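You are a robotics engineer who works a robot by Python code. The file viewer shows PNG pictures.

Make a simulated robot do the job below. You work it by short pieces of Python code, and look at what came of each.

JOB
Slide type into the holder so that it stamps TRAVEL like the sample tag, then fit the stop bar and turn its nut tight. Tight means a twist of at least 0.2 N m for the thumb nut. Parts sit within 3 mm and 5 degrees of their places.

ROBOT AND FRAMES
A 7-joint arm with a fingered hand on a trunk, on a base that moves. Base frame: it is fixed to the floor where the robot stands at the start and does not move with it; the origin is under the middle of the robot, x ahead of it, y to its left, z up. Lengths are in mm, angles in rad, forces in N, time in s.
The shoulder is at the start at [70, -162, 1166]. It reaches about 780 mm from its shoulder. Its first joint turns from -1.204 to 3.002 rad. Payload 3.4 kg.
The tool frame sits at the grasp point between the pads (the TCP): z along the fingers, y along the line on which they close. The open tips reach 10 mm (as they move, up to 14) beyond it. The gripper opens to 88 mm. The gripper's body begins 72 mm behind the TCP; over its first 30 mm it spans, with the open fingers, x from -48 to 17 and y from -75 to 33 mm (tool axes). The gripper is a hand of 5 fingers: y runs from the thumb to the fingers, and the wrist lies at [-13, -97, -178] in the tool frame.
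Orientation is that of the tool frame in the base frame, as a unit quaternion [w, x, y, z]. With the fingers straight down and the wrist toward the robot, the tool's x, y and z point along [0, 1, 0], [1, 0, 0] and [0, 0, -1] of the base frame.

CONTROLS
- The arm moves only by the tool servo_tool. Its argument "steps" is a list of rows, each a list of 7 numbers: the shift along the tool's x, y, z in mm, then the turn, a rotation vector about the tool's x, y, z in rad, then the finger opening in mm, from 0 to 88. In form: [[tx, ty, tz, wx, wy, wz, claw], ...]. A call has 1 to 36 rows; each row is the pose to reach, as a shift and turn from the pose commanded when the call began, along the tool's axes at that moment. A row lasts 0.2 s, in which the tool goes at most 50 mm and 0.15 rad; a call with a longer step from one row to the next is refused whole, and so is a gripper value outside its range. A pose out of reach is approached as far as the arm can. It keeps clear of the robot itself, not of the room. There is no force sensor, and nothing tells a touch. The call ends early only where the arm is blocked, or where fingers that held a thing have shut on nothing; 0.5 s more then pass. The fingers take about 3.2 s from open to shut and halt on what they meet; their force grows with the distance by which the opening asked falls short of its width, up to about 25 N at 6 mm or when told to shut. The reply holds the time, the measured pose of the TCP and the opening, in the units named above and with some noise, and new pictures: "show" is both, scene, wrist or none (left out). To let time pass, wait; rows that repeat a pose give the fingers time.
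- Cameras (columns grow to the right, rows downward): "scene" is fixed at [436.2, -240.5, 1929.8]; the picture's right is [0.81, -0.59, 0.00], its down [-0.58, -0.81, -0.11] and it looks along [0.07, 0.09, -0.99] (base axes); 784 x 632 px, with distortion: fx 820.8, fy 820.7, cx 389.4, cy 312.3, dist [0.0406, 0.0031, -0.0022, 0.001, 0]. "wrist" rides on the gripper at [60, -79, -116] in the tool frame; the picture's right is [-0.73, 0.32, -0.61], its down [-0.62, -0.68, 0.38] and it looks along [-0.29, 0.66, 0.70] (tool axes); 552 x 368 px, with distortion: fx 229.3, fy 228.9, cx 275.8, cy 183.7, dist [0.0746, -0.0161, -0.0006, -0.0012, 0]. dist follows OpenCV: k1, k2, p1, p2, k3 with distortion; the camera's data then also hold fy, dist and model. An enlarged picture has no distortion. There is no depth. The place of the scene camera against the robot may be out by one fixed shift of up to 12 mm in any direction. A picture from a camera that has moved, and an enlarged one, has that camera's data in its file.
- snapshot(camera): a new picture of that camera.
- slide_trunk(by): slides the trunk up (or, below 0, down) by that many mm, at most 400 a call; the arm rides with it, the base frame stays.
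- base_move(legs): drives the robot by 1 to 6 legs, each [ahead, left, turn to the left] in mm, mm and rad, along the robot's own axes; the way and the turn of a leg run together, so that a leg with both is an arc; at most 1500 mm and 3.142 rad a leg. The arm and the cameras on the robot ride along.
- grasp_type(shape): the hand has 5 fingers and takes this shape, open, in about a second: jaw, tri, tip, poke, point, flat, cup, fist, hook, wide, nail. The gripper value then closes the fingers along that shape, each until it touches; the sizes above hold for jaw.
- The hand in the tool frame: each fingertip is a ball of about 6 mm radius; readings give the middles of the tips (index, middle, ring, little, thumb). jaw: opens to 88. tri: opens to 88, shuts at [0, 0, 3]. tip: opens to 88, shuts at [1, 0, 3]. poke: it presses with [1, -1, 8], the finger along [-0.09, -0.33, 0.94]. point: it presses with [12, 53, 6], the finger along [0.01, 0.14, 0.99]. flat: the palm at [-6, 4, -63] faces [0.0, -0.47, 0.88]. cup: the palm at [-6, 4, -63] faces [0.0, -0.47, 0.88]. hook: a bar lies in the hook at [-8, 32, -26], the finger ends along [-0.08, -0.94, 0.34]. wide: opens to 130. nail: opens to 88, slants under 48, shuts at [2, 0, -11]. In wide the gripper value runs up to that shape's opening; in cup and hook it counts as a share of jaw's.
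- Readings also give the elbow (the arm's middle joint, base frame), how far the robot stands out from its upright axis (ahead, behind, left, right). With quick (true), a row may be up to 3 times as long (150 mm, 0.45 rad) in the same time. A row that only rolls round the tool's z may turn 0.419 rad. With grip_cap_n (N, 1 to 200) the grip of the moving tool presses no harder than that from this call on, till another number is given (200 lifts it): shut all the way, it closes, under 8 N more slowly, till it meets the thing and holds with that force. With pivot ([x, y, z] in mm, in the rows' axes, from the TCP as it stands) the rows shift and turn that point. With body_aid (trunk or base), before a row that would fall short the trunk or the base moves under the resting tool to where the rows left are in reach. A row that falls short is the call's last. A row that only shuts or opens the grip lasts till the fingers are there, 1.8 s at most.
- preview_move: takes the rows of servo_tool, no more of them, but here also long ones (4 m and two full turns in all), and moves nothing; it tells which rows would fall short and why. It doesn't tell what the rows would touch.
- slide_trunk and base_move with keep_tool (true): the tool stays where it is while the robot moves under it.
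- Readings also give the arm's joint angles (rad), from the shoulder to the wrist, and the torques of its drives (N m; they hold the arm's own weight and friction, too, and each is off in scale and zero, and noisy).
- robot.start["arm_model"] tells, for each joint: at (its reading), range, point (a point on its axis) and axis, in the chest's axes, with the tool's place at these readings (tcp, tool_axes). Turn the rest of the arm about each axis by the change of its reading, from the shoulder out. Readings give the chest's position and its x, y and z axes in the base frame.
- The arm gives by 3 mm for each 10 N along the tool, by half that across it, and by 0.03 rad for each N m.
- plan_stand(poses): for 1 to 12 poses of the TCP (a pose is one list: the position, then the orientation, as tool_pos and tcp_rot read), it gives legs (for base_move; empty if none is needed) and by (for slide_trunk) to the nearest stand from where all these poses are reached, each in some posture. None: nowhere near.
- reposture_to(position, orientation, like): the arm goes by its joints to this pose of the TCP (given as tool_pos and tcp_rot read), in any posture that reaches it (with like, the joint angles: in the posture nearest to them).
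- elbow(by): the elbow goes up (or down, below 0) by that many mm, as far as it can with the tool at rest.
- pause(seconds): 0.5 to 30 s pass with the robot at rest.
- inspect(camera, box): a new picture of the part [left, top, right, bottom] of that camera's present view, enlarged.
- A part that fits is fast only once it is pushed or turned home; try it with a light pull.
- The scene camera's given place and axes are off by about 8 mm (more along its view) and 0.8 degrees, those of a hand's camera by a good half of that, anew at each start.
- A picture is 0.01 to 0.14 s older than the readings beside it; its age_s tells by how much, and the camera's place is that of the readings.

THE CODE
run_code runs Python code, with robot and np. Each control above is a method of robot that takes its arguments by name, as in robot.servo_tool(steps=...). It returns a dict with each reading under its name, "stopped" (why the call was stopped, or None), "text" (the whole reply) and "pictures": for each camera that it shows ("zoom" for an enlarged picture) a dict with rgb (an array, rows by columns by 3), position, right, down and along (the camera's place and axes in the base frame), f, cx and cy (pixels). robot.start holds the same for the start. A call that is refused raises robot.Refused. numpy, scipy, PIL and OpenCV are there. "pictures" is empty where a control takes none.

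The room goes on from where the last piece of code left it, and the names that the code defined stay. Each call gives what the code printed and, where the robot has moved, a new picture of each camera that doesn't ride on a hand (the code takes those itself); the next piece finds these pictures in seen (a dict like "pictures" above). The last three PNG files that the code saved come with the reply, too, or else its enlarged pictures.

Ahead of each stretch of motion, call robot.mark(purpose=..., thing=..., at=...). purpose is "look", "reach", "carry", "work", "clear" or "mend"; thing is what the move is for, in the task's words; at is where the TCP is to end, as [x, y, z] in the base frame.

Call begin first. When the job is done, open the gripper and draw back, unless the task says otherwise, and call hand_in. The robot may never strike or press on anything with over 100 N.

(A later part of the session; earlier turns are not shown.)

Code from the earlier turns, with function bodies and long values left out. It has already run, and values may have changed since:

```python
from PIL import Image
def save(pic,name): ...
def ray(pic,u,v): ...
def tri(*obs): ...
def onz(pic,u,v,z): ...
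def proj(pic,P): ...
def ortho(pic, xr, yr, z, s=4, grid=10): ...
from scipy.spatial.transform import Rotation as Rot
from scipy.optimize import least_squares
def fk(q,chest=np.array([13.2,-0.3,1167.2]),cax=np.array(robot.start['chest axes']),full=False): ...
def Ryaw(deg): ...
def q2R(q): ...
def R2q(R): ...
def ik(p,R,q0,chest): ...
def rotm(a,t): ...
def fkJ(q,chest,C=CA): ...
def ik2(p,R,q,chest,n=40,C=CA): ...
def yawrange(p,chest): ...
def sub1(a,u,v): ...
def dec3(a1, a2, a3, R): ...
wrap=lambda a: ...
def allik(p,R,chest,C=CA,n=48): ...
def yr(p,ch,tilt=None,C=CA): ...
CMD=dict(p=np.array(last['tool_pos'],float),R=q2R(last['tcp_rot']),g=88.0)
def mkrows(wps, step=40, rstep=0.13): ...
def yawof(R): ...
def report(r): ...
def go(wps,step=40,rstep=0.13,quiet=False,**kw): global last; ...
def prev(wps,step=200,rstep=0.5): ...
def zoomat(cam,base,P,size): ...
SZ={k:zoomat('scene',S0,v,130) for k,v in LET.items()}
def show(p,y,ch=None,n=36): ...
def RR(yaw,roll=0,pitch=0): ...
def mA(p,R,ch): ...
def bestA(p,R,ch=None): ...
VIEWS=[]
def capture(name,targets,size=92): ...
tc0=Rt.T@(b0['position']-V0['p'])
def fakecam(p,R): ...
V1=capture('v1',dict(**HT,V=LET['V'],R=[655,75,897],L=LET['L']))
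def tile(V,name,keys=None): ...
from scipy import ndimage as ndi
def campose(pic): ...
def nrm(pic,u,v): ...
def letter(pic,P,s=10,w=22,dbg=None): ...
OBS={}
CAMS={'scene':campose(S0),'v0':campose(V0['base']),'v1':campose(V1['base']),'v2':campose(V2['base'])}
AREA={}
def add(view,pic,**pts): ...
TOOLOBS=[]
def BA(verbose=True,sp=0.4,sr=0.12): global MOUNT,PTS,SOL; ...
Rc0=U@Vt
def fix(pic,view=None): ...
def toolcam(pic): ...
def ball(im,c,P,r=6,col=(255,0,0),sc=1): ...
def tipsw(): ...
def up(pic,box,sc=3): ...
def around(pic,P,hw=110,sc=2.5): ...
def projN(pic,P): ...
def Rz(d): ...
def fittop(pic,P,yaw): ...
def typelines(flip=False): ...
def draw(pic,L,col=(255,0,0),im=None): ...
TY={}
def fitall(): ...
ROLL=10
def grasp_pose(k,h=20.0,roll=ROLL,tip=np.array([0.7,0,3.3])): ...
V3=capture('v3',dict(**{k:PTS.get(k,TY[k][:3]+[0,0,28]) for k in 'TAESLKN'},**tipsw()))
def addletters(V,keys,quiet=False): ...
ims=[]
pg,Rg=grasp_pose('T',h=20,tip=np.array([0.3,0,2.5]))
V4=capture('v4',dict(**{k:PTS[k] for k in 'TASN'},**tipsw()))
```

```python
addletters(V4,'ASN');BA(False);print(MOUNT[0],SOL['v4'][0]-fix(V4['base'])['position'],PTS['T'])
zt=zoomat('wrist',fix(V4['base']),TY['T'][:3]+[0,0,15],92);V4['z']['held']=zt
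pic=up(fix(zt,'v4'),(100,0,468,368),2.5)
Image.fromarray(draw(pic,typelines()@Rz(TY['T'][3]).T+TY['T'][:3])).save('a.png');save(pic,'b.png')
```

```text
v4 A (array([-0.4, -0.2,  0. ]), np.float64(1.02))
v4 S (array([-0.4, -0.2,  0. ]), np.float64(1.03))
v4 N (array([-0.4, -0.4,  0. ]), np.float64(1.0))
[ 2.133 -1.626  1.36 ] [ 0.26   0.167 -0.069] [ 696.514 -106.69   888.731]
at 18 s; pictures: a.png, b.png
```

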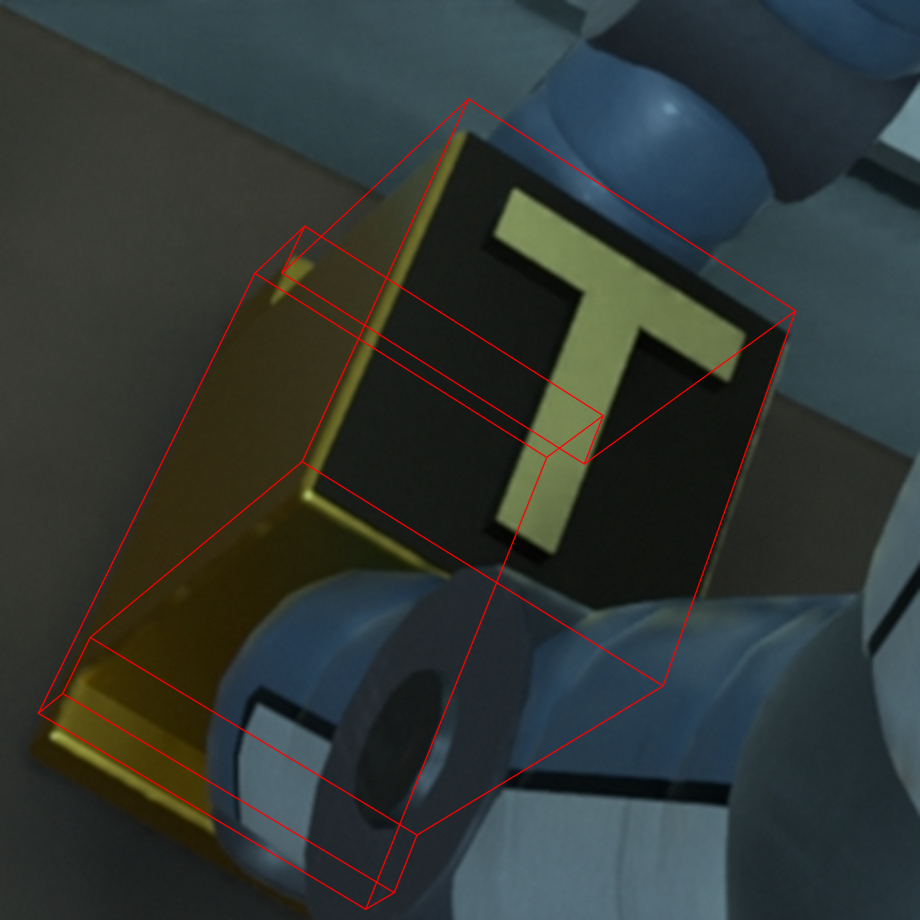

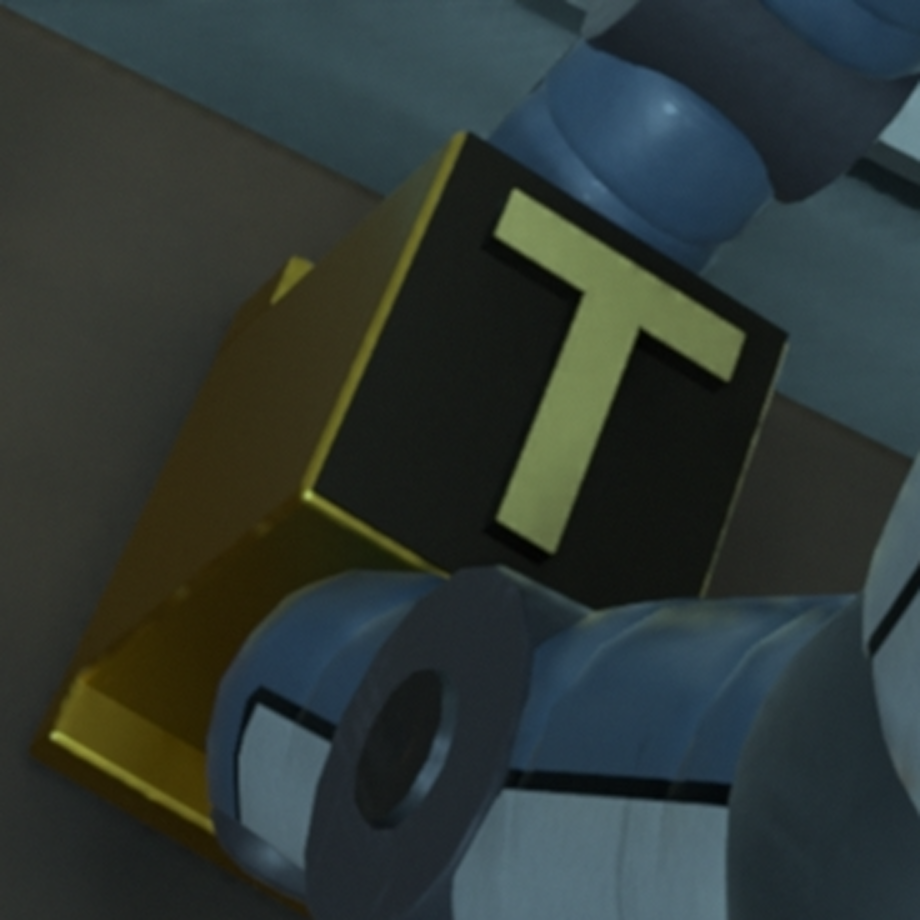

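```python
CORN=dict(a=[-9.8,8.8,26.2],b=[9.8,8.8,26.2],c=[9.8,-8.8,26.2],d=[-9.8,-8.8,26.2],nf=[-12.9,8.8,3],nb=[-12.9,8.8,0],ff=[12.9,8.8,6],fb=[12.9,8.8,0])
def pnp(pic,picks,p0,R0_,flip=False,prior=(3,5),C=None):
    C=dict(CORN if C is None else C)
    if flip:C['nf']=[-12.9,8.8,6];C['ff']=[12.9,8.8,3]
    M=np.array([C[k] for k in picks],float);uv=np.array(list(picks.values()),float)
    def f(x):
        R=Rot.from_rotvec(x[3:]).as_matrix()@R0_
        return np.r_[((projN(pic,M@R.T+p0+x[:3])-uv)/2.5).ravel(),x[:3]/prior[0],x[3:]/np.radians(prior[1])]
    s=least_squares(f,np.zeros(6));R=Rot.from_rotvec(s.x[3:]).as_matrix()@R0_;p=p0+s.x[:3]
    print('pose',p.round(2),'rpy',Rot.from_matrix(R).as_euler('xyz',degrees=True).round(2),'rms px %.1f'%(2.5*np.sqrt(np.mean(s.fun[:-6]**2))));return p,R
p,R=pnp(pic,dict(a=(305,494),b=(459,129),c=(789,337),nf=(50,737),nb=(28,753),ff=(292,256),fb=(243,304)),TY['T'][:3],Rz(TY['T'][3]))
HX=(PTS['lni'][0]+PTS['lfi'][0])/2;HY=PTS['lni'][1];HZ=PTS['gni'][2]-3;print(HX,HY,HZ,PTS['K'])
held=(V4['R'].T@(p-V4['p']),V4['R'].T@R);print(held[0])
Rp=RR(0,ROLL);tgt=np.array([HX,HY+32,HZ+9])-Rp@held[0];print(tgt)
robot.mark(purpose='carry',thing='type T',at=list(tgt))
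p0=CMD['p'].copy()
go([(p0+[0,0,10],None,0,10),(p0+[-3,2,40],None,0,18),(np.r_[(p0*.35+tgt*.65)[:2],p0[2]+45],Rp,0,28),(tgt+[6,0,24],Rp,0,24),(tgt+[0,0,8],Rp,0,10),(tgt,Rp,0,4)])
def heldpic(V):
    P=V['p']+V['R']@(held[0]+held[1]@[0,0,15]);z=zoomat('wrist',fix(V['base']),P,92);V['z']['held']=z
    return up(fix(z),(100,0,468,368),2.5)
V5=capture('v5',dict(r1=[535,62,866],r2=[482,62,866],**{k:PTS[k] for k in 'VRKL'}))
pic=heldpic(V5);save(V5['base'],'a.png');tile(V5,'c.png',['r1','r2'])
Image.fromarray(draw(pic,typelines()@(V5['R']@held[1]).T+V5['p']+V5['R']@held[0])).save('b.png')
```

```text
pose [ 691.89 -105.89  861.56] rpy [ 0.23  0.51 -6.64] rms px 1.8
512.590380653879 -9.693470441317931 863.8654994777248 [634.953  53.134 888.71 ]
[-2.997 -2.513 22.044]
[515.103  21.43  895.095]
t 22.2 pos [515.8, 21.5, 895.9] err [0.7 0.1 0.8] rerr(deg) [-0.1  0.   0. ] yaw 0.0 open 13.9 stopped None
   q [0.86, 0.545, -2.044, 1.99, -0.105, -1.286, 2.094] tq [8.55, 0.35, 2.6, 3.38, -0.39, -0.15, -0.07] tips [0.0, 12.0, 4.5] [1.2, -14.3, 2.3] chest [185.8, 47.5, 1375.3] [0.0004, -0.0014, 1.0]
   !! joints allow a turn about the tool's z of: [0.175, -5.934]
['r1', 'r2']
at 22 s; pictures: scene, a.png, c.png, b.png
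```

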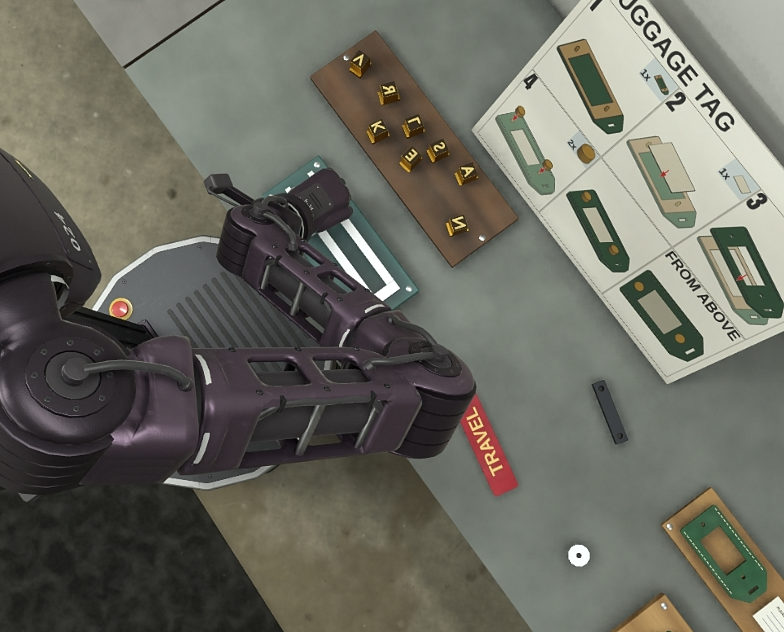

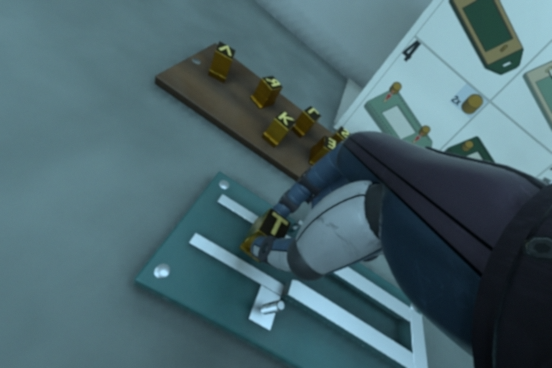

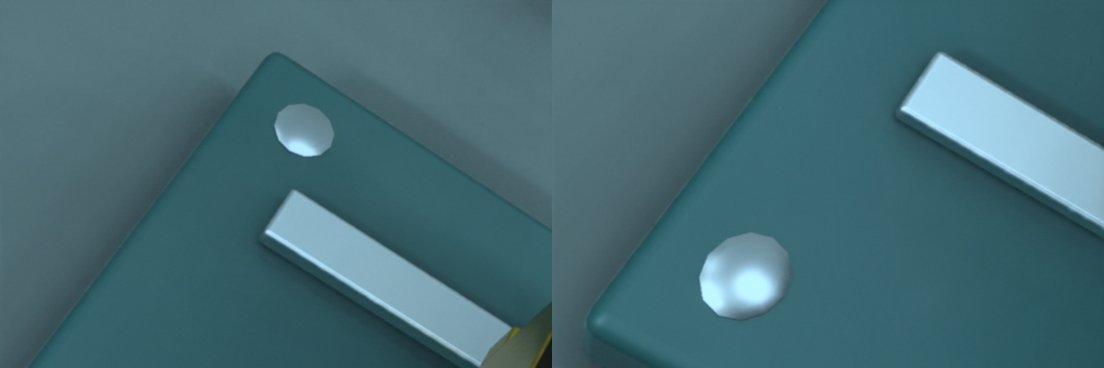

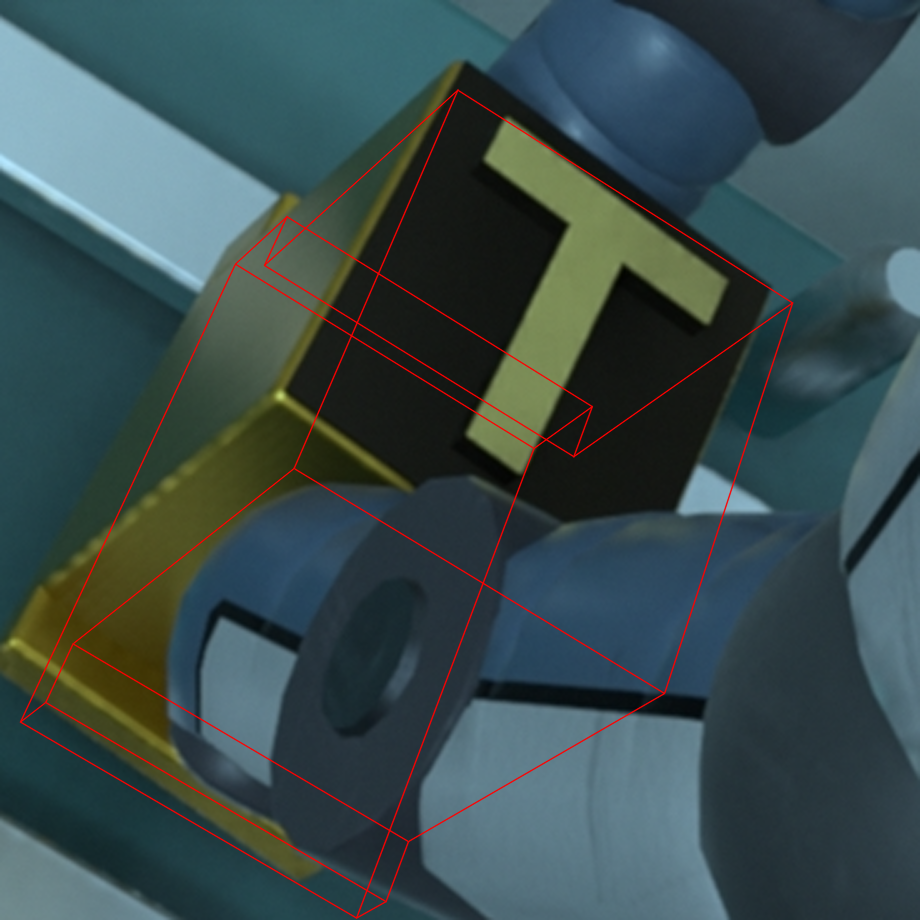

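```python
V5['z']['st']=zoomat('wrist',fix(V5['base']),[485,-3,872],92)
CORN['nb2']=[-12.9,-8.8,0]
picks=dict(a=(278,395),b=(456,59),c=(773,290),nf=(8,643),ff=(286,194),fb=(228,248),nb2=(301,880))
p,R=pnp(pic,picks,V5['p']+V5['R']@held[0],V5['R']@held[1],prior=(3,15))
Image.fromarray(draw(pic,typelines()@R.T+p)).save('b.png')
for V in (V4,V5):
    pc,Rc=campose(V['base']);Rt=Rc@Rc0.T;print(pc-Rt@tc0,V['p'],np.degrees(Rot.from_matrix(Rt@V['R'].T).as_rotvec()))
save(up(V5['z']['st'],(0,0,552,368),2),'a.png')
```

```text
pose [514.05  24.07 873.  ] rpy [ 0.72  2.36 -3.93] rms px 2.3
[ 692.652 -106.536  882.539] [ 694.2 -107.1  883.8] [ 0.009 -0.045  0.082]
[515.555  23.154 894.354] [515.8  21.5 895.9] [ 0.068 -0.098  0.118]
at 22 s; pictures: b.png, a.png
```

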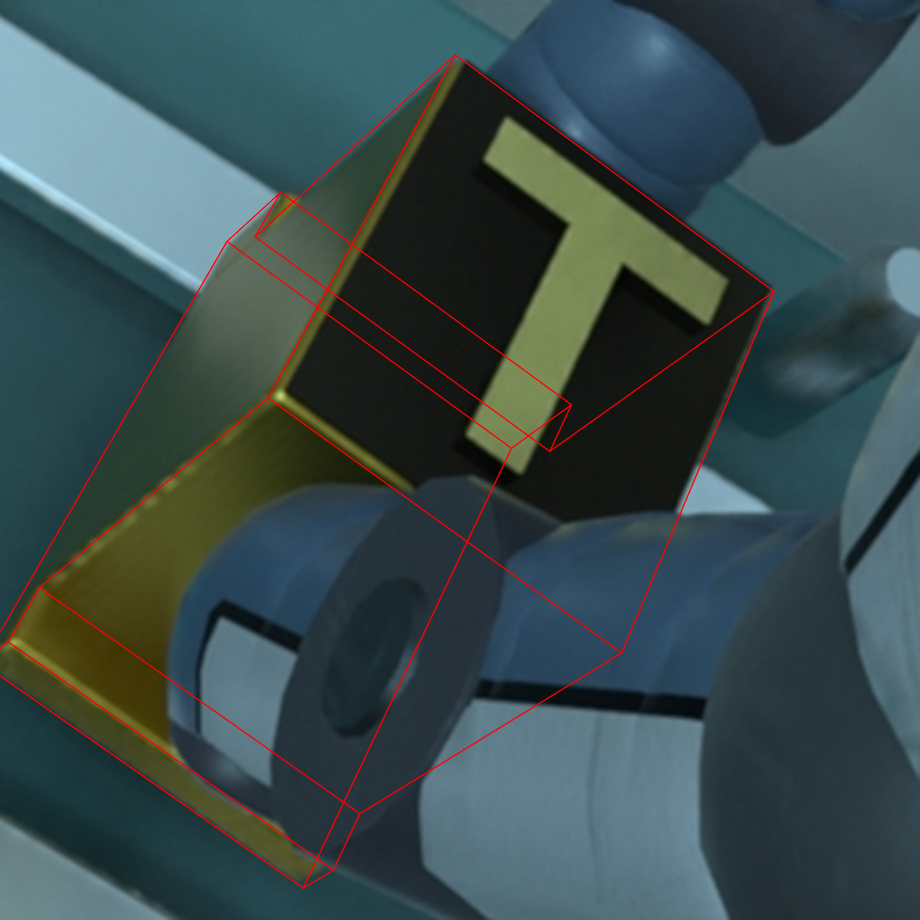

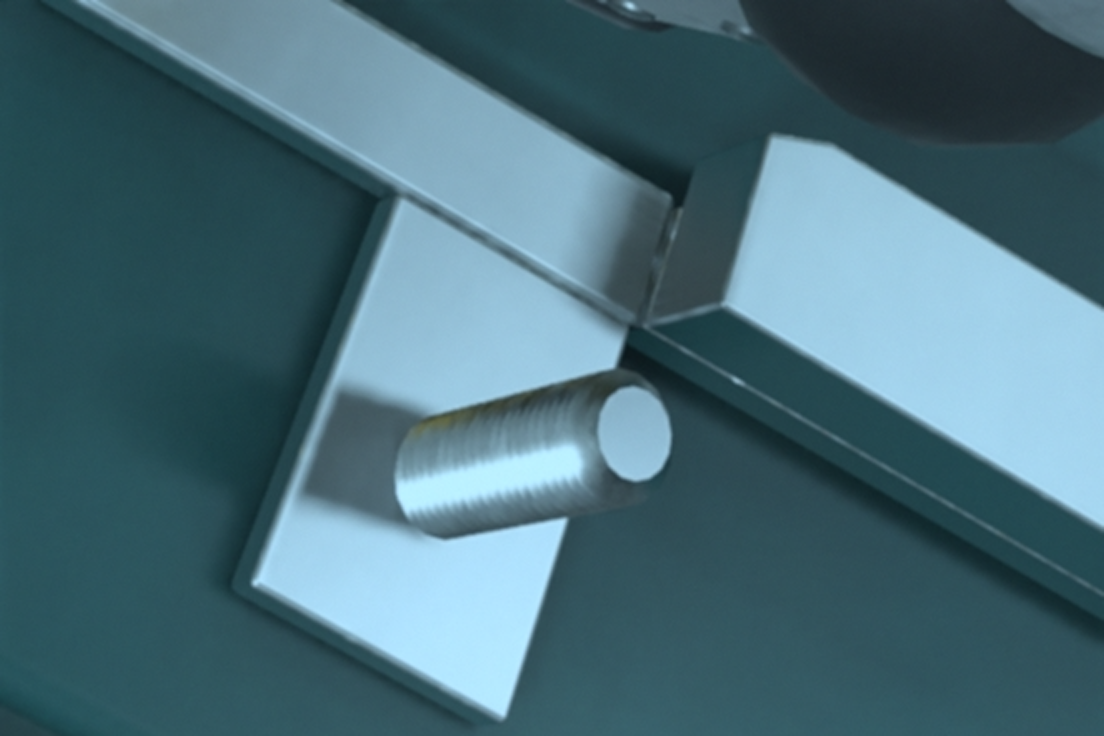

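```python
for V in VIEWS:
    pc,Rc=campose(V['base']);Rt=Rc@Rc0.T;print(V['name'],V['R'].T@(pc-V['p']),'camtool-cmd',pc-Rt@tc0-V['cmd']['p'],'meas-cmd',V['p']-V['cmd']['p'],np.degrees(Rot.from_matrix(Rt@V['cmd']['R'].T).as_rotvec()))
addletters(V5,'VRK')
add('v5',V5['z']['r1'],r1=(304,130),gfo=(294,190),gfi=(265,231))
add('v5',V5['z']['r2'],r2=(193,276),gni=(388,52),gno=(348,108))
s2=up(V5['z']['st'],(0,0,552,368),2)
add('v5',s2,st=(634,434),pa=(253,584),pb=(503,718),pc=(399,196),lno=(724,303),lni=(771,134))
for k in('st','pa','pb','pc','lno','lni'):OBS['v5',k]=(OBS['v5',k][0],OBS['v5',k][1]*2)
BA()
pic=fix(up(V5['z']['held'],(100,0,468,368),2.5),'v5')
p,R=pnp(pic,picks,p,R,prior=(3,15))
s2=fix(s2,'v5')
for dz in (2,3,4):print(dz,proj(s2,PTS['pa']+[-0.2,0.2,-dz]),proj(s2,PTS['lni']+[0,0,-5-dz]))
```

```text
v0 [  58.082  -77.265 -117.8  ] camtool-cmd [ 0. -0.  0.] meas-cmd [0. 0. 0.] [-0. -0.  0.]
v1 [  58.445  -78.083 -115.642] camtool-cmd [-1.437  0.376 -1.3  ] meas-cmd [-0.4  0.   0.7] [ 0.147 -0.108  0.16 ]
v2 [  59.546  -79.284 -116.151] camtool-cmd [-1.785  1.383 -0.659] meas-cmd [0.3 0.1 0.5] [ 0.244  0.135 -0.11 ]
v2b [  59.317  -78.679 -116.229] camtool-cmd [-1.919  1.257 -0.612] meas-cmd [-0.2  0.1  0.7] [ 0.224  0.106 -0.097]
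v3 [  59.492  -79.739 -118.411] camtool-cmd [-1.587  2.939 -0.594] meas-cmd [ 0.457  0.957 -1.435] [ 0.148 -0.203  0.143]
v4 [  58.071  -79.024 -116.476] camtool-cmd [-1.346  1.458 -1.011] meas-cmd [0.202 0.894 0.249] [ 0.077 -0.236  0.179]
v5 [  59.126  -77.8   -115.958] camtool-cmd [ 0.453  1.723 -0.741] meas-cmd [0.697 0.07  0.805] [-0.028 -0.098  0.117]
v5 V (array([1.3, 0.9, 0. ]), np.float64(1.06))
v5 R (array([1.4, 0.7, 0. ]), np.float64(1.03))
v5 K (array([1.1, 0.5, 0. ]), np.float64(1.04))
cost 13.891730667635123 268 mount [ 1.752 -1.22   1.99 ] [-0.486  0.111 -0.056] sd [0.727 0.744 1.371] [0.129 0.115 0.137]
scene [ -2.293  -0.776 -10.285] [-0.115 -0.066 -0.749]
v0 [ 0.835  0.103 -1.973] [0.018 0.046 0.047]
v1 [0.225 0.166 0.229] [ 0.027 -0.102 -0.011]
v2 [-0.255 -0.146  0.201] [0.04  0.046 0.035]
v3 [-0.073 -0.033 -0.125] [-0.01  -0.003  0.001]
v4 [0.259 0.149 0.019] [ 0.007  0.    -0.024]
v5 [-0.18  -0.136 -0.235] [-0.019  0.017 -0.016]
T [ 696.7 -107.1  888.3] [0.7 0.7 1.5]; A [693.8 -63.8 888.3] [0.7 0.7 1.5]; S [683.5 -17.  888.3] [0.8 0.7 1.5]; L [679.1  29.8 888.3] [0.8 0.7 1.5]; R [676.9  82.2 888.3] [0.9 0.7 1.5]; V [669.9 138.2 888.3] [1.  0.8 1.5]; K [635.7  52.7 888.3] [0.8 0.7 1.5]; E [641.  -52.4 888.3] [0.7 0.6 1.5]; N [ 643.6 -111.6  888.3] [0.7 0.6 1.5]; r1 [545.6  65.2 863.9] [0.8 0.7 1.5]; r2 [471.7  65.7 863.9] [0.8 0.7 1.5]; gfo [535.4  61.9 866.3] [0.8 0.6 1.5]; gfi [528.1  62.  866.3] [0.8 0.6 1.5]; gni [499.1  62.1 866.3] [0.8 0.6 1.5]; gno [491.9  62.3 866.3] [0.8 0.6 1.5]; st [479.2  -0.7 887.9] [0.7 0.6 1.5]; pin [543.2  -1.2 879.4] [0.7 0.6 1.8]; pa [470.5   6.9 866.4] [0.7 0.6 1.5]; pb [470.5  -8.5 866.4] [0.7 0.6 1.5]; pc [491.1   6.8 866.3] [0.7 0.6 1.5]; lno [491.4  -9.7 875.2] [0.7 0.6 1.5]; lni [501.2  -9.7 875.3] [0.7 0.6 1.5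]; lfo [534.9  -9.9 875.2] [0.7 0.6 1.5]; lfi [525.2  -9.8 875.2] [0.7 0.6 1.5]; 
big [(('v1', 'lno'), array([ 2.4, -0.8]))]
tool [-0.072  0.101 -0.461 -0.085 -0.236 -0.074 -0.047  0.016]
pose [514.23  23.49 872.11] rpy [ 0.73  2.35 -4.11] rms px 2.3
2 [233.222 589.165] [708.404 157.102]
3 [225.782 590.53 ] [699.783 160.209]
4 [218.416 591.881] [691.239 163.289]
at 22 s; pictures: none, as the robot has not moved
```

```python
tc0=np.array([59.6,-78.8,-116.2]);del OBS['v1','lno'];BA(False);print(MOUNT[0]);fitall()
def holder():
    global HX,HY,HZ,HYAW
    HX=(PTS['lni'][0]+PTS['lfi'][0])/2;HY=(PTS['lni'][1]+PTS['lfi'][1])/2;HZ=PTS['lni'][2]-11.2
    h=fix(SZ['h2'],'scene');e=onz(h,*ENDPX,PTS['lni'][2]);HYAW=np.degrees(np.arctan2(e[0]-HX,HY-e[1]));print('holder',round(HX,2),round(HY,2),round(HZ,2),round(HYAW,2),'end',e)
# slot end centre in the stored scene zoom
hh=fix(SZ['h2'],'scene');im=ortho(hh,(495,530),(-135,-100),PTS['lni'][2],s=10,grid=0)[...,0].astype(float)
pr=im[:,50:120].mean(1);i=np.nonzero(pr<150)[0];xc=530-(i.min()+i.max()+1)/2/10;pr2=im[150:220].mean(0);yc=-100-np.nonzero(pr2>150)[0].min()/10+0.3;print(xc,yc,(i.max()-i.min()+1)/10)
ENDPX=proj(hh,[xc,yc,PTS['lni'][2]]);holder()
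pic=fix(up(V5['z']['held'],(100,0,468,368),2.5),'v5')
p,R=pnp(pic,picks,p,R,prior=(3,15))
def slotp(s,dz=0): return np.array([HX,HY,HZ+dz])+Rz(HYAW)@[0,s,0]
def setheld(p,R):
    global held; held=(CMD['R'].T@(p-CMD['p']),CMD['R'].T@R);print('held',held[0])
def toolfor(p,R):
    Rt=R@held[1].T;return np.array(p)-Rt@held[0],Rt
setheld(p,R)
a=toolfor(slotp(28,4.5),Rz(HYAW));b=toolfor(slotp(20,-0.6),Rz(HYAW));print(a[0],b[0])
prev([(a[0],a[1],0),(b[0],b[1],0),toolfor(slotp(-100),Rz(HYAW))+(0,)])
```

```text
[ 1.557 -0.497 -1.01 ]
T [ 694.831 -107.774  862.93    -7.629] -24.4
R [677.941  82.758 862.93  -21.079] -25.0
A [695.009 -64.907 862.93  -14.959] -24.7
V [671.79  137.362 862.93   16.959] -24.7
E [641.568 -52.587 862.93   -0.428] -24.4
L [677.647  27.561 862.93  -15.017] -25.0
K [636.012  49.972 862.93   -9.436] -25.0
N [ 644.095 -112.312  862.93   -18.5  ] -24.7
S [683.868 -18.009 862.93   -9.894] -25.0
513.05 -119.7 21.3
holder 513.89 -10.41 867.15 -0.44 end [ 513.05  -119.7    878.346]
pose [515.03  22.74 875.01] rpy [ 0.7   2.39 -4.19] rms px 2.3
held [-2.201 -0.074 20.005]
[513.429  16.541 891.734] [513.367   8.542 886.634]
3 every row is in reach
fingertips at the last pose, as now bent (base frame): [[524.0, -110.0, 884.0], [509.0, -126.0, 934.0], [508.0, -141.0, 938.0], [508.0, -152.0, 940.0], [497.0, -111.0, 885.0]]
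at 22 s; pictures: scene
```

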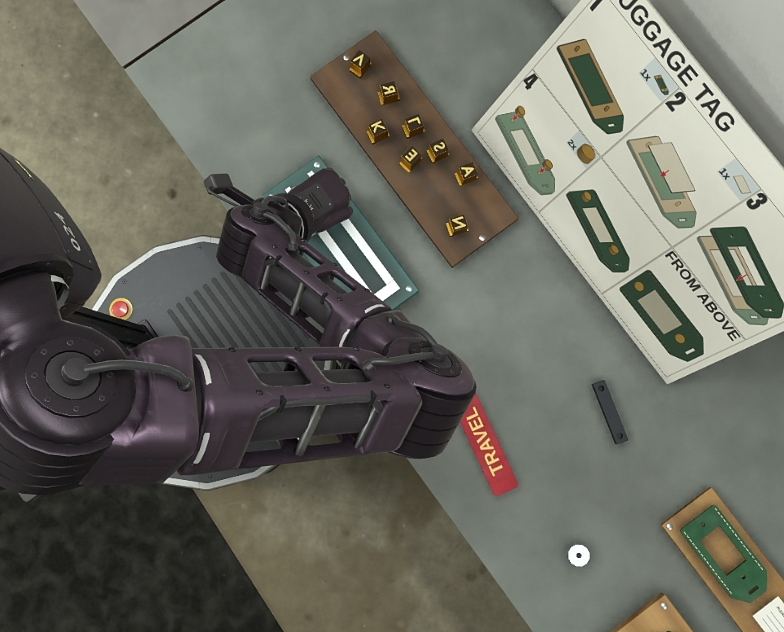

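```python
def tips_in_type(V,picks,flip=False):
    pt=toolcam(up(V['z']['held'],(100,0,468,368),2.5))
    p,R=pnp(pt,picks,held[0],held[1],prior=(10,15),flip=flip)
    print('index',R.T@(V['tips'][0]-p),'thumb',R.T@(V['tips'][4]-p),'view dir',R.T@(p-pt['position'])/np.linalg.norm(p-pt['position']));return pt,p,R
tips_in_type(V4,dict(a=(305,494),b=(459,129),c=(789,337),nf=(50,737),nb=(28,753),ff=(292,256),fb=(243,304)))
pt,pp,RRr=tips_in_type(V5,picks)
im=draw(pt,typelines()@RRr.T+pp);ball(im,pt,V5['tips'][4],5.5,(255,255,0));ball(im,pt,V5['tips'][0],5.5,(255,255,0));Image.fromarray(im).save('a.png')
```

```text
pose [-2.66 -1.78 19.79] rpy [170.12  -0.78  89.91] rms px 1.8
index [13.45   1.85  18.163] thumb [-13.35    0.282  17.518] view dir [ 0.467 -0.234 -0.853]
pose [-2.18 -2.14 20.38] rpy [170.77  -1.7   94.65] rms px 2.3
index [13.437  0.667 16.611] thumb [-12.928  -0.486  17.863] view dir [ 0.506 -0.203 -0.838]
at 22 s; pictures: a.png
```

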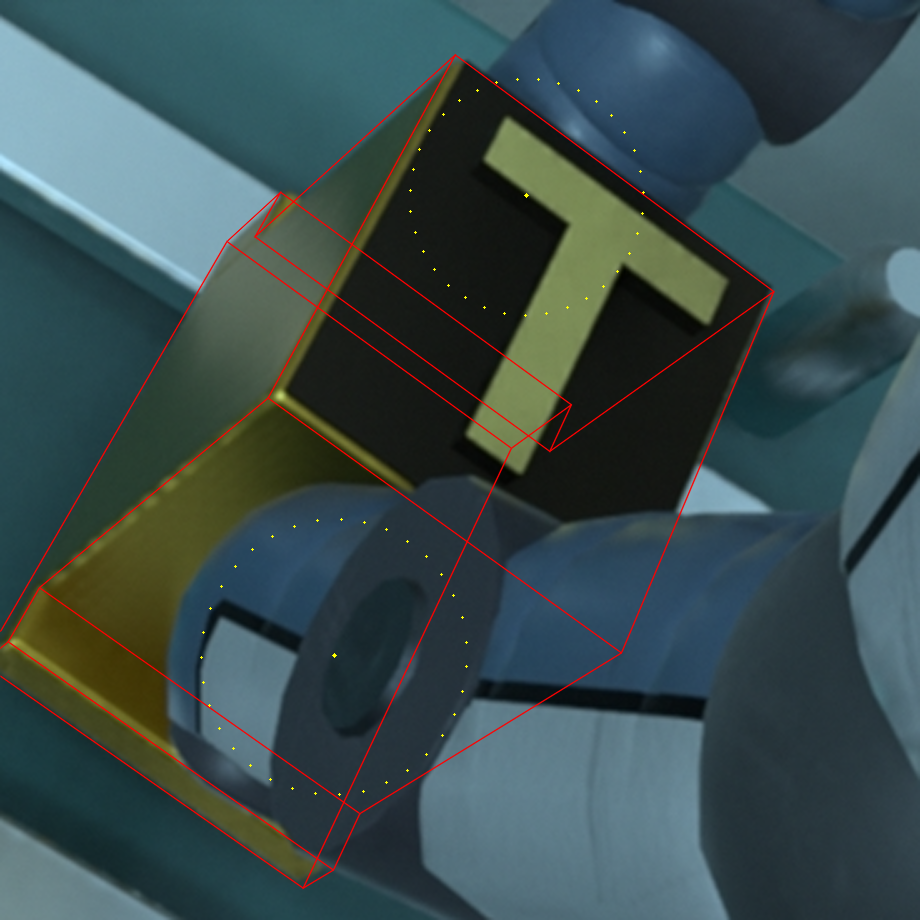

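```python
a=toolfor(slotp(28,4.5),Rz(HYAW));b=toolfor(slotp(18,-0.6),Rz(HYAW));c=toolfor(slotp(13,-0.6),Rz(HYAW))
robot.mark(purpose='carry',thing='type T',at=list(c[0]))
go([a+(0,3),b+(0,4),c+(0,4)])
def holderlines():
    L=[]
    def poly(P,z):
        for i in range(len(P)):L.append([list(P[i])+[z],list(P[(i+1)%len(P)])+[z]])
    for s in(1,-1):
        poly([(s*14.5,0),(s*21.8,0),(s*21.8,72),(s*14.5,72)],2.3)
        poly([(s*12,0),(s*21.9,0),(s*21.9,-109.5),(s*10.65,-109.5),(s*10.65,-4)],11.2)
    poly([(-42.7,1),(-42.7,16.4),(-22.1,16.4),(-22.1,1)],2.3)
    return np.array(L,float)@Rz(HYAW).T+[HX,HY,HZ]
def look(name,save_to='a.png'):
    V=capture(name,{});P=CMD['p']+CMD['R']@(held[0]+held[1]@[0,0,13]);V['z']['held']=zoomat('wrist',fix(V['base']),P,92)
    V['z']['wide']=zoomat('wrist',fix(V['base']),P+CMD['R']@[0,-10,0],200)
    pic=up(fix(V['z']['held']),(92,0,460,368),2.5);V['pic']=pic
    Image.fromarray(draw(pic,typelines()@(CMD['R']@held[1]).T+CMD['p']+CMD['R']@held[0])).save(save_to)
    w=up(fix(V['z']['wide']),(0,0,552,368),2);Image.fromarray(draw(w,holderlines())).save('w.png');return V
V6=look('v6')
```

```text
t 24.1 pos [513.4, 2.3, 887.4] err [0.1 0.8 0.8] rerr(deg) [ 0.39 -0.06 -0.06] yaw 3.7 open 14.1 stopped None
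   q [0.848, 0.609, -2.08, 1.981, -0.216, -1.215, 2.084] tq [7.27, 2.33, 1.11, 2.77, -0.13, -0.11, -0.07] tips [0.0, 12.0, 4.5] [-0.3, -15.1, 1.9] chest [185.4, 47.7, 1375.4] [0.0001, -0.0013, 1.0]
   !! joints allow a turn about the tool's z of: [0.175, -5.411]
at 24 s; pictures: scene, a.png, w.png
```

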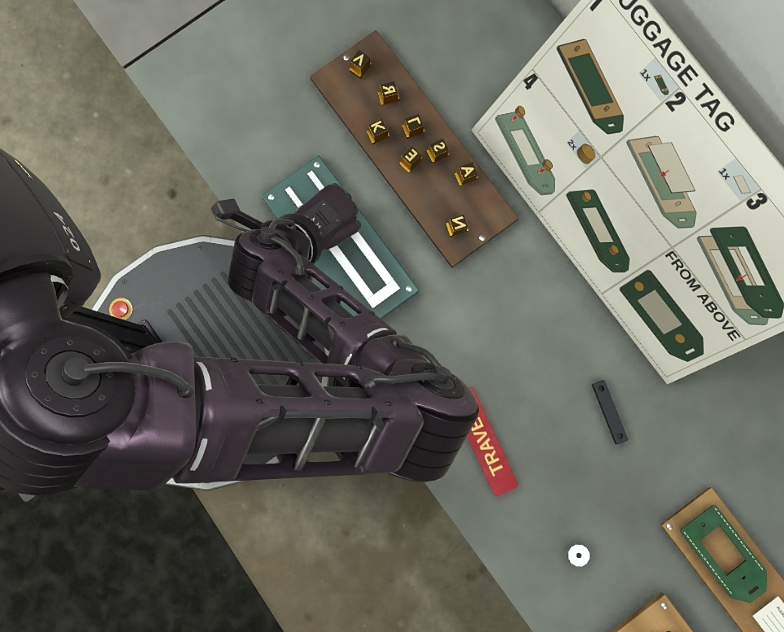

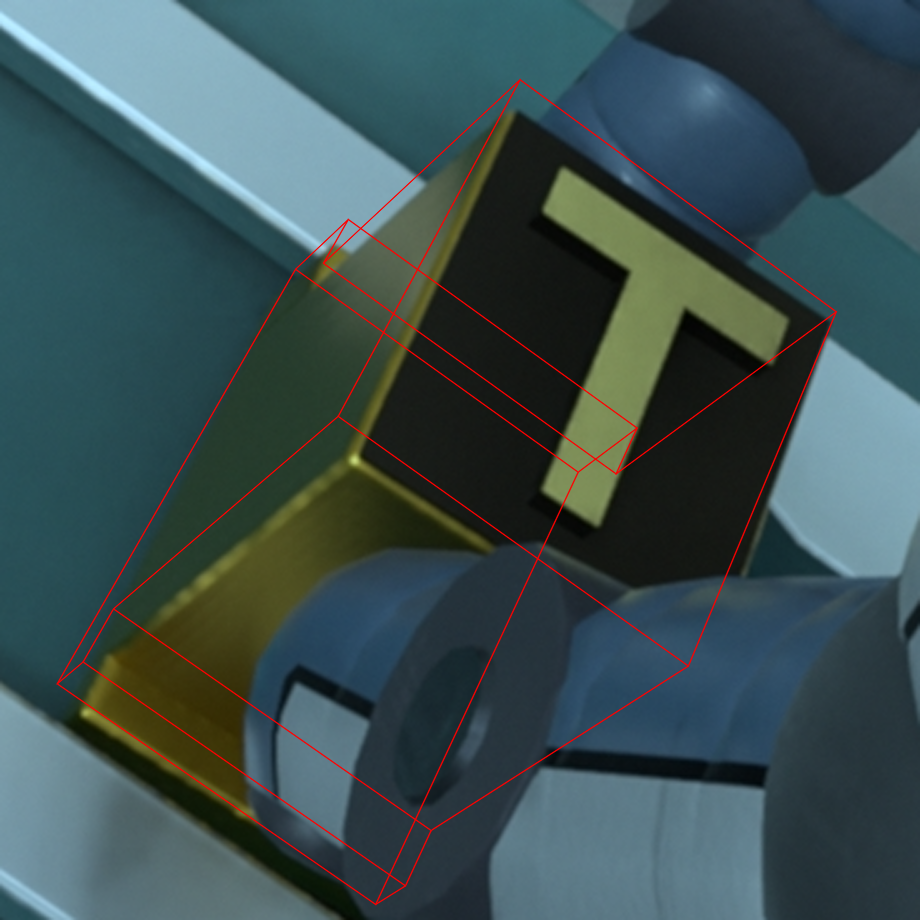

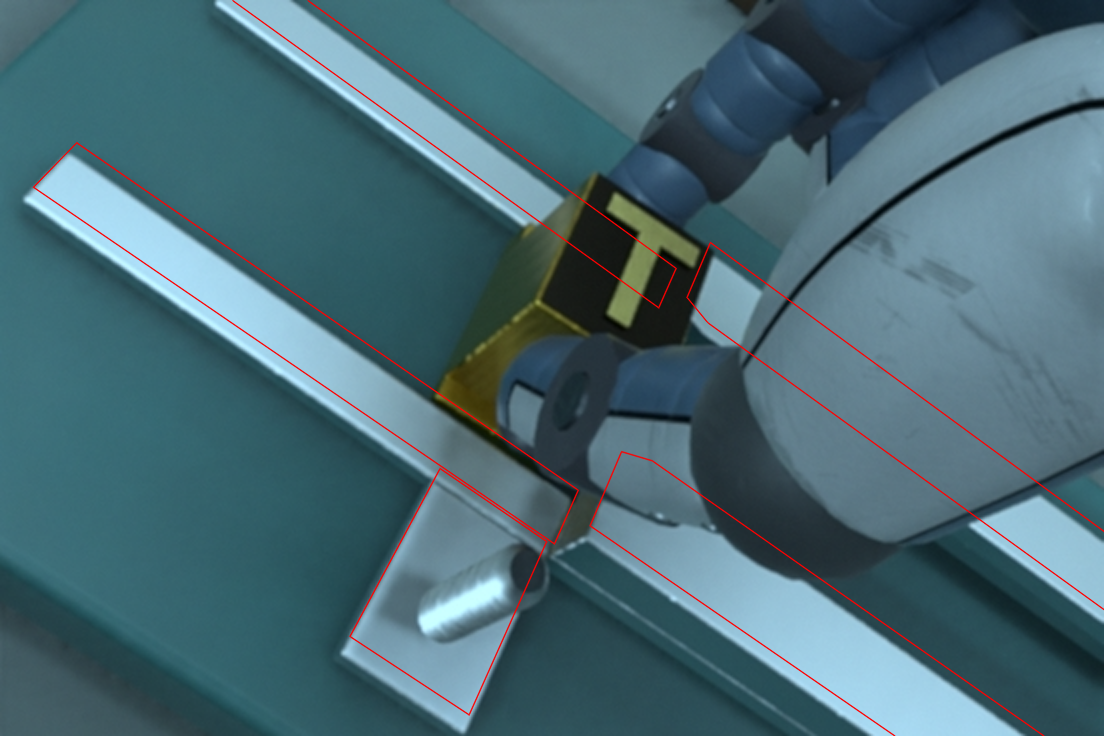

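```python
def holder_samples():
    S=[]  # point, outward normal (from white to dark), in holder frame
    def seg(a,b,n,z,k):
        for t in np.linspace(0.08,0.92,k):S.append([a[0]+(b[0]-a[0])*t,a[1]+(b[1]-a[1])*t,z,n[0],n[1],0])
    for s in(1,-1):
        seg((s*14.45,4),(s*14.45,72),(-s,0),2.3,25);seg((s*21.8,18),(s*21.8,72),(s,0),2.3,20);seg((s*14.5,71.9),(s*21.8,71.9),(0,1),2.3,8)
        seg((s*10.65,-5),(s*10.65,-108),(-s,0),11.2,25);seg((s*21.85,-2),(s*21.85,-120),(s,0),11.2,25)
    seg((-42.75,1),(-42.75,16.4),(-1,0),2.3,8);seg((-42.7,16.35),(-23,16.35),(0,1),2.3,10);seg((-42.7,0.9),(-23,0.9),(0,-1),2.3,10)
    seg((-21,-123.3),(21,-123.3),(0,-1),11.2,10)
    S=np.array(S);return S[:,:3]@Rz(HYAW).T+[HX,HY,HZ],S[:,3:]@Rz(HYAW).T
def withpose(pic,p,R):
    d=dict(pic);d.update(position=p,right=R[:,0],down=R[:,1],along=R[:,2]);return d
def fitholder(pics,verbose=True,dbg=None,sr=0.15):
    P,N=holder_samples();p0,R0_=campose(pics[0]);x=np.zeros(6);c0=np.array([HX,HY,HZ])
    def pose(x):
        E=Rot.from_rotvec(x[3:]).as_matrix();return c0+E@(p0-c0)+x[:3],E@R0_
    G=[ndi.gaussian_filter(q['rgb'][...,0].astype(float),0.7) for q in pics]
    for rng in (3.2,1.5,0.8):
        D=[]
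        for q,g in zip(pics,G):
            c=withpose(q,*pose(x));ts=np.arange(-rng-0.8,rng+0.81,0.05);H,W=g.shape
            uv=projN(c,P[:,None]+N[:,None]*ts[None,:,None]);ok=((uv>1)&(uv<[W-2,H-2])).all((1,2))
            pr=ndi.map_coordinates(g,[uv[...,1],uv[...,0]],order=1);gr=-ndi.gaussian_filter1d(pr,2,axis=1,order=1);gr[:,:16]=0;gr[:,-16:]=0;j=gr.argmax(1);i=np.arange(len(P))
            hi=pr[i,np.maximum(j-14,0)];lo=pr[i,np.minimum(j+14,len(ts)-1)];ok&=(hi>1.8*lo)&(hi>85)&(j>16)&(j<len(ts)-17)
            T=np.cross(N,[0,0,1]);t=projN(c,P+T)-projN(c,P);t/=np.linalg.norm(t,axis=1)[:,None];n=t[:,::-1]*[1,-1]
            D.append((q,P[ok],uv[i,j][ok],n[ok]))
        def f(x):
            ps=pose(x);return np.concatenate([((projN(withpose(q,*ps),Pk)-u)*n).sum(1)/q['f']*160/0.3 for q,Pk,u,n in D]+[x[:3]/2,x[3:]/np.radians(sr)])
        s=least_squares(f,x,loss='cauchy',f_scale=rng,x_scale=[1,1,1,.005,.005,.005]);x=s.x
    if verbose:print('cam corr',x[:3].round(2),np.degrees(x[3:]).round(2),'n',len(s.fun)-6,'med res mm %.2f'%(np.median(np.abs(s.fun[:-6]))*0.3))
    return pose(x)
ps5=fitholder([fix(V5['z'][k],'v5') for k in('r1','r2','st','held')])
ps=fitholder([fix(V6['z']['wide']),fix(V6['z']['held'])])
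pic=withpose(V6['pic'],*ps);CORN['nf']=[-12.9,8.8,2.6]
p,R=pnp(pic,dict(a=(351,460),b=(508,108),c=(833,327),nf=(81,714),ff=(336,245),fb=(287,293)),slotp(13),Rz(HYAW),prior=(3,15));print(Rz(-HYAW)@(p-slotp(0)))
Image.fromarray(draw(pic,np.vstack([holderlines(),typelines()@R.T+p]))).save('a.png')
```

```text
cam corr [-0.01 -0.07  0.06] [ 0.08 -0.08 -0.08] n 125 med res mm 0.06
cam corr [ 1.83 -0.02 -0.1 ] [ 0.04 -0.13 -0.02] n 167 med res mm 0.13
pose [513.69   2.33 867.76] rpy [-0.02 -0.4   2.12] rms px 2.4
[-0.298 12.74   0.612]
at 24 s; pictures: a.png
```

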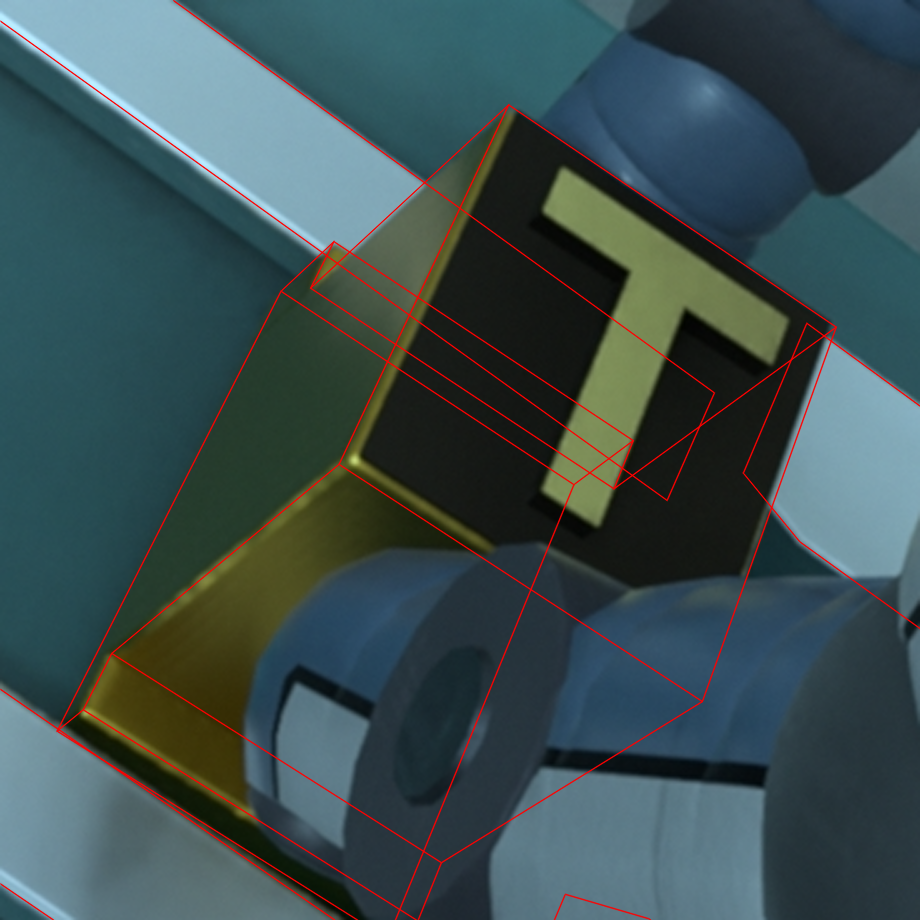

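```python
a=toolfor(slotp(9,-0.6),Rz(HYAW-1.5));b=toolfor(slotp(-24,-0.6),Rz(HYAW-1.5))
robot.mark(purpose='work',thing='type T',at=list(b[0]))
go([a+(0,4),b+(0,4)])
V7=look('v7')
ps=fitholder([fix(V7['z']['wide']),fix(V7['z']['held'])]);pic=withpose(V7['pic'],*ps)
Image.fromarray(draw(pic,np.vstack([holderlines(),typelines()@Rz(HYAW).T+slotp(-24)]))).save('a.png')
```

```text
t 26.6 pos [512.8, -36.2, 886.4] err [-0.2 -0.8 -0.2] rerr(deg) [ 0.41  0.06 -0.1 ] yaw 2.2 open 14.1 stopped None
   q [0.86, 0.714, -2.105, 2.007, -0.264, -1.159, 2.115] tq [7.71, 2.25, 1.86, 2.95, -0.32, -0.2, -0.06] tips [0.0, 12.0, 4.5] [-0.3, -15.1, 1.9] chest [185.5, 47.3, 1375.6] [0.0002, -0.0015, 1.0]
   !! joints allow a turn about the tool's z of: [0.349, -5.411]
cam corr [-0.43  1.14 -0.25] [ 0.04 -0.47 -0.02] n 113 med res mm 0.12
at 27 s; pictures: scene, w.png, a.png
```

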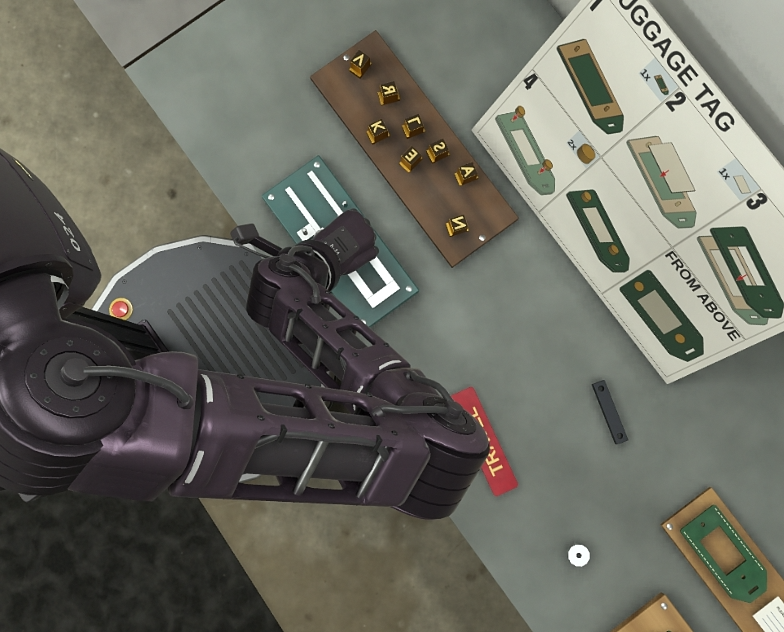

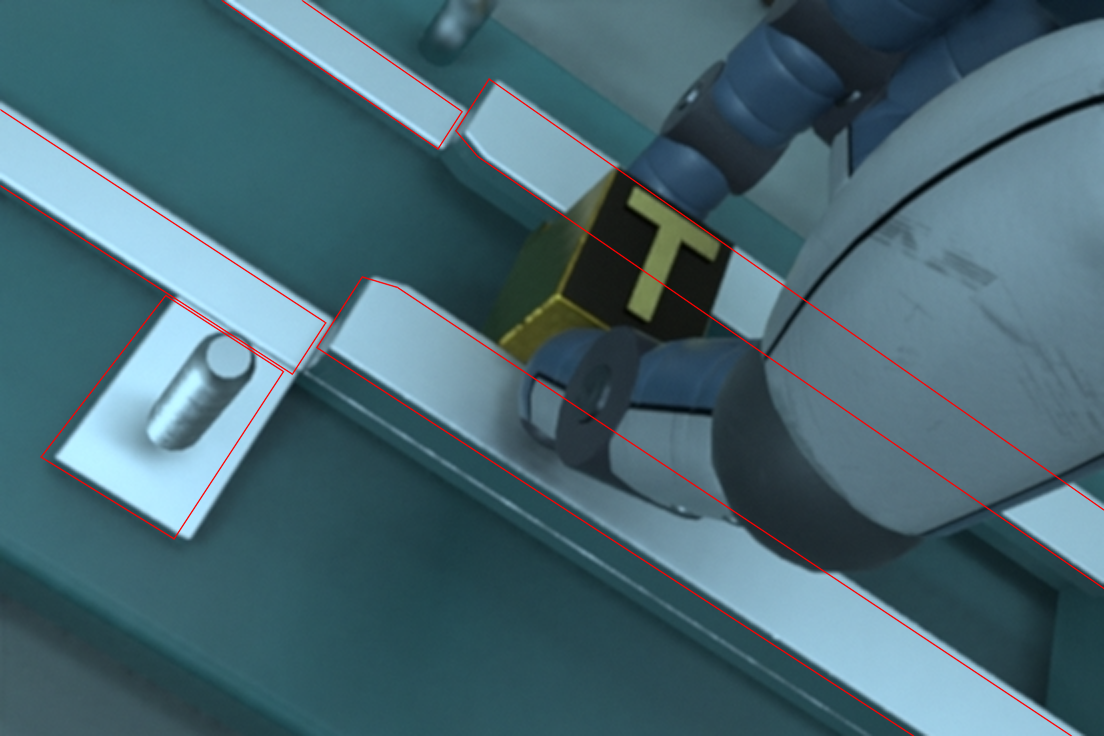

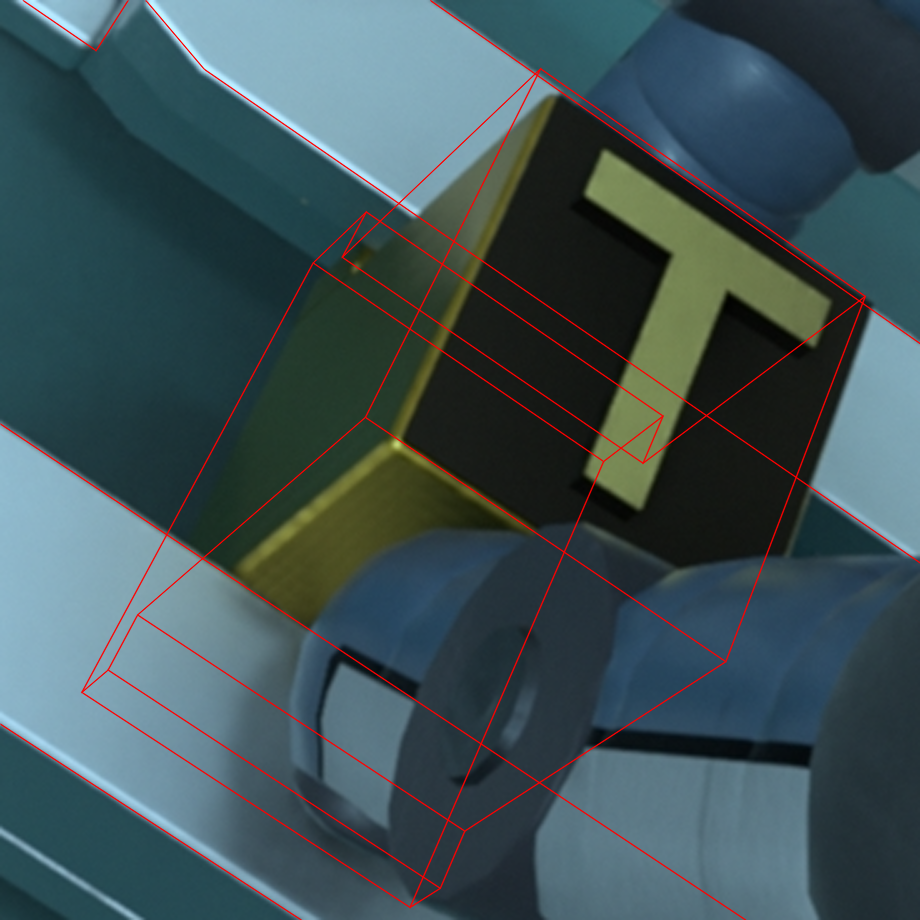

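```python
a=toolfor(slotp(-93,-0.6),Rz(HYAW-1.5));b=toolfor(slotp(-101.3,-0.6),Rz(HYAW-1.5))
robot.mark(purpose='work',thing='type T',at=list(b[0]))
go([a+(0,8),b+(0,3)])
V8=look('v8')
ps=fitholder([fix(V8['z']['wide']),fix(V8['z']['held'])]);pic=withpose(V8['pic'],*ps)
Image.fromarray(draw(pic,np.vstack([holderlines(),typelines()@Rz(HYAW).T+slotp(-100.5)]))).save('a.png')
```

```text
t 29.4 pos [513.2, -112.5, 886.1] err [ 0.8  0.2 -0.5] rerr(deg) [ 0.42 -0.11 -0.03] yaw 2.2 open 14.3 stopped None
   q [0.901, 0.93, -2.162, 2.0, -0.391, -0.962, 2.18] tq [5.06, 5.1, 0.29, 1.18, 0.12, -0.37, -0.15] tips [0.0, 12.0, 4.5] [0.1, -14.1, 1.1] chest [184.7, 47.8, 1375.3] [0.0003, -0.0009, 1.0]
   !! joints allow a turn about the tool's z of: [0.524, -0.873]
cam corr [-0.37 -1.09  0.02] [-0.04 -0.01  0.05] n 71 med res mm 0.12
at 29 s; pictures: scene, w.png, a.png
```

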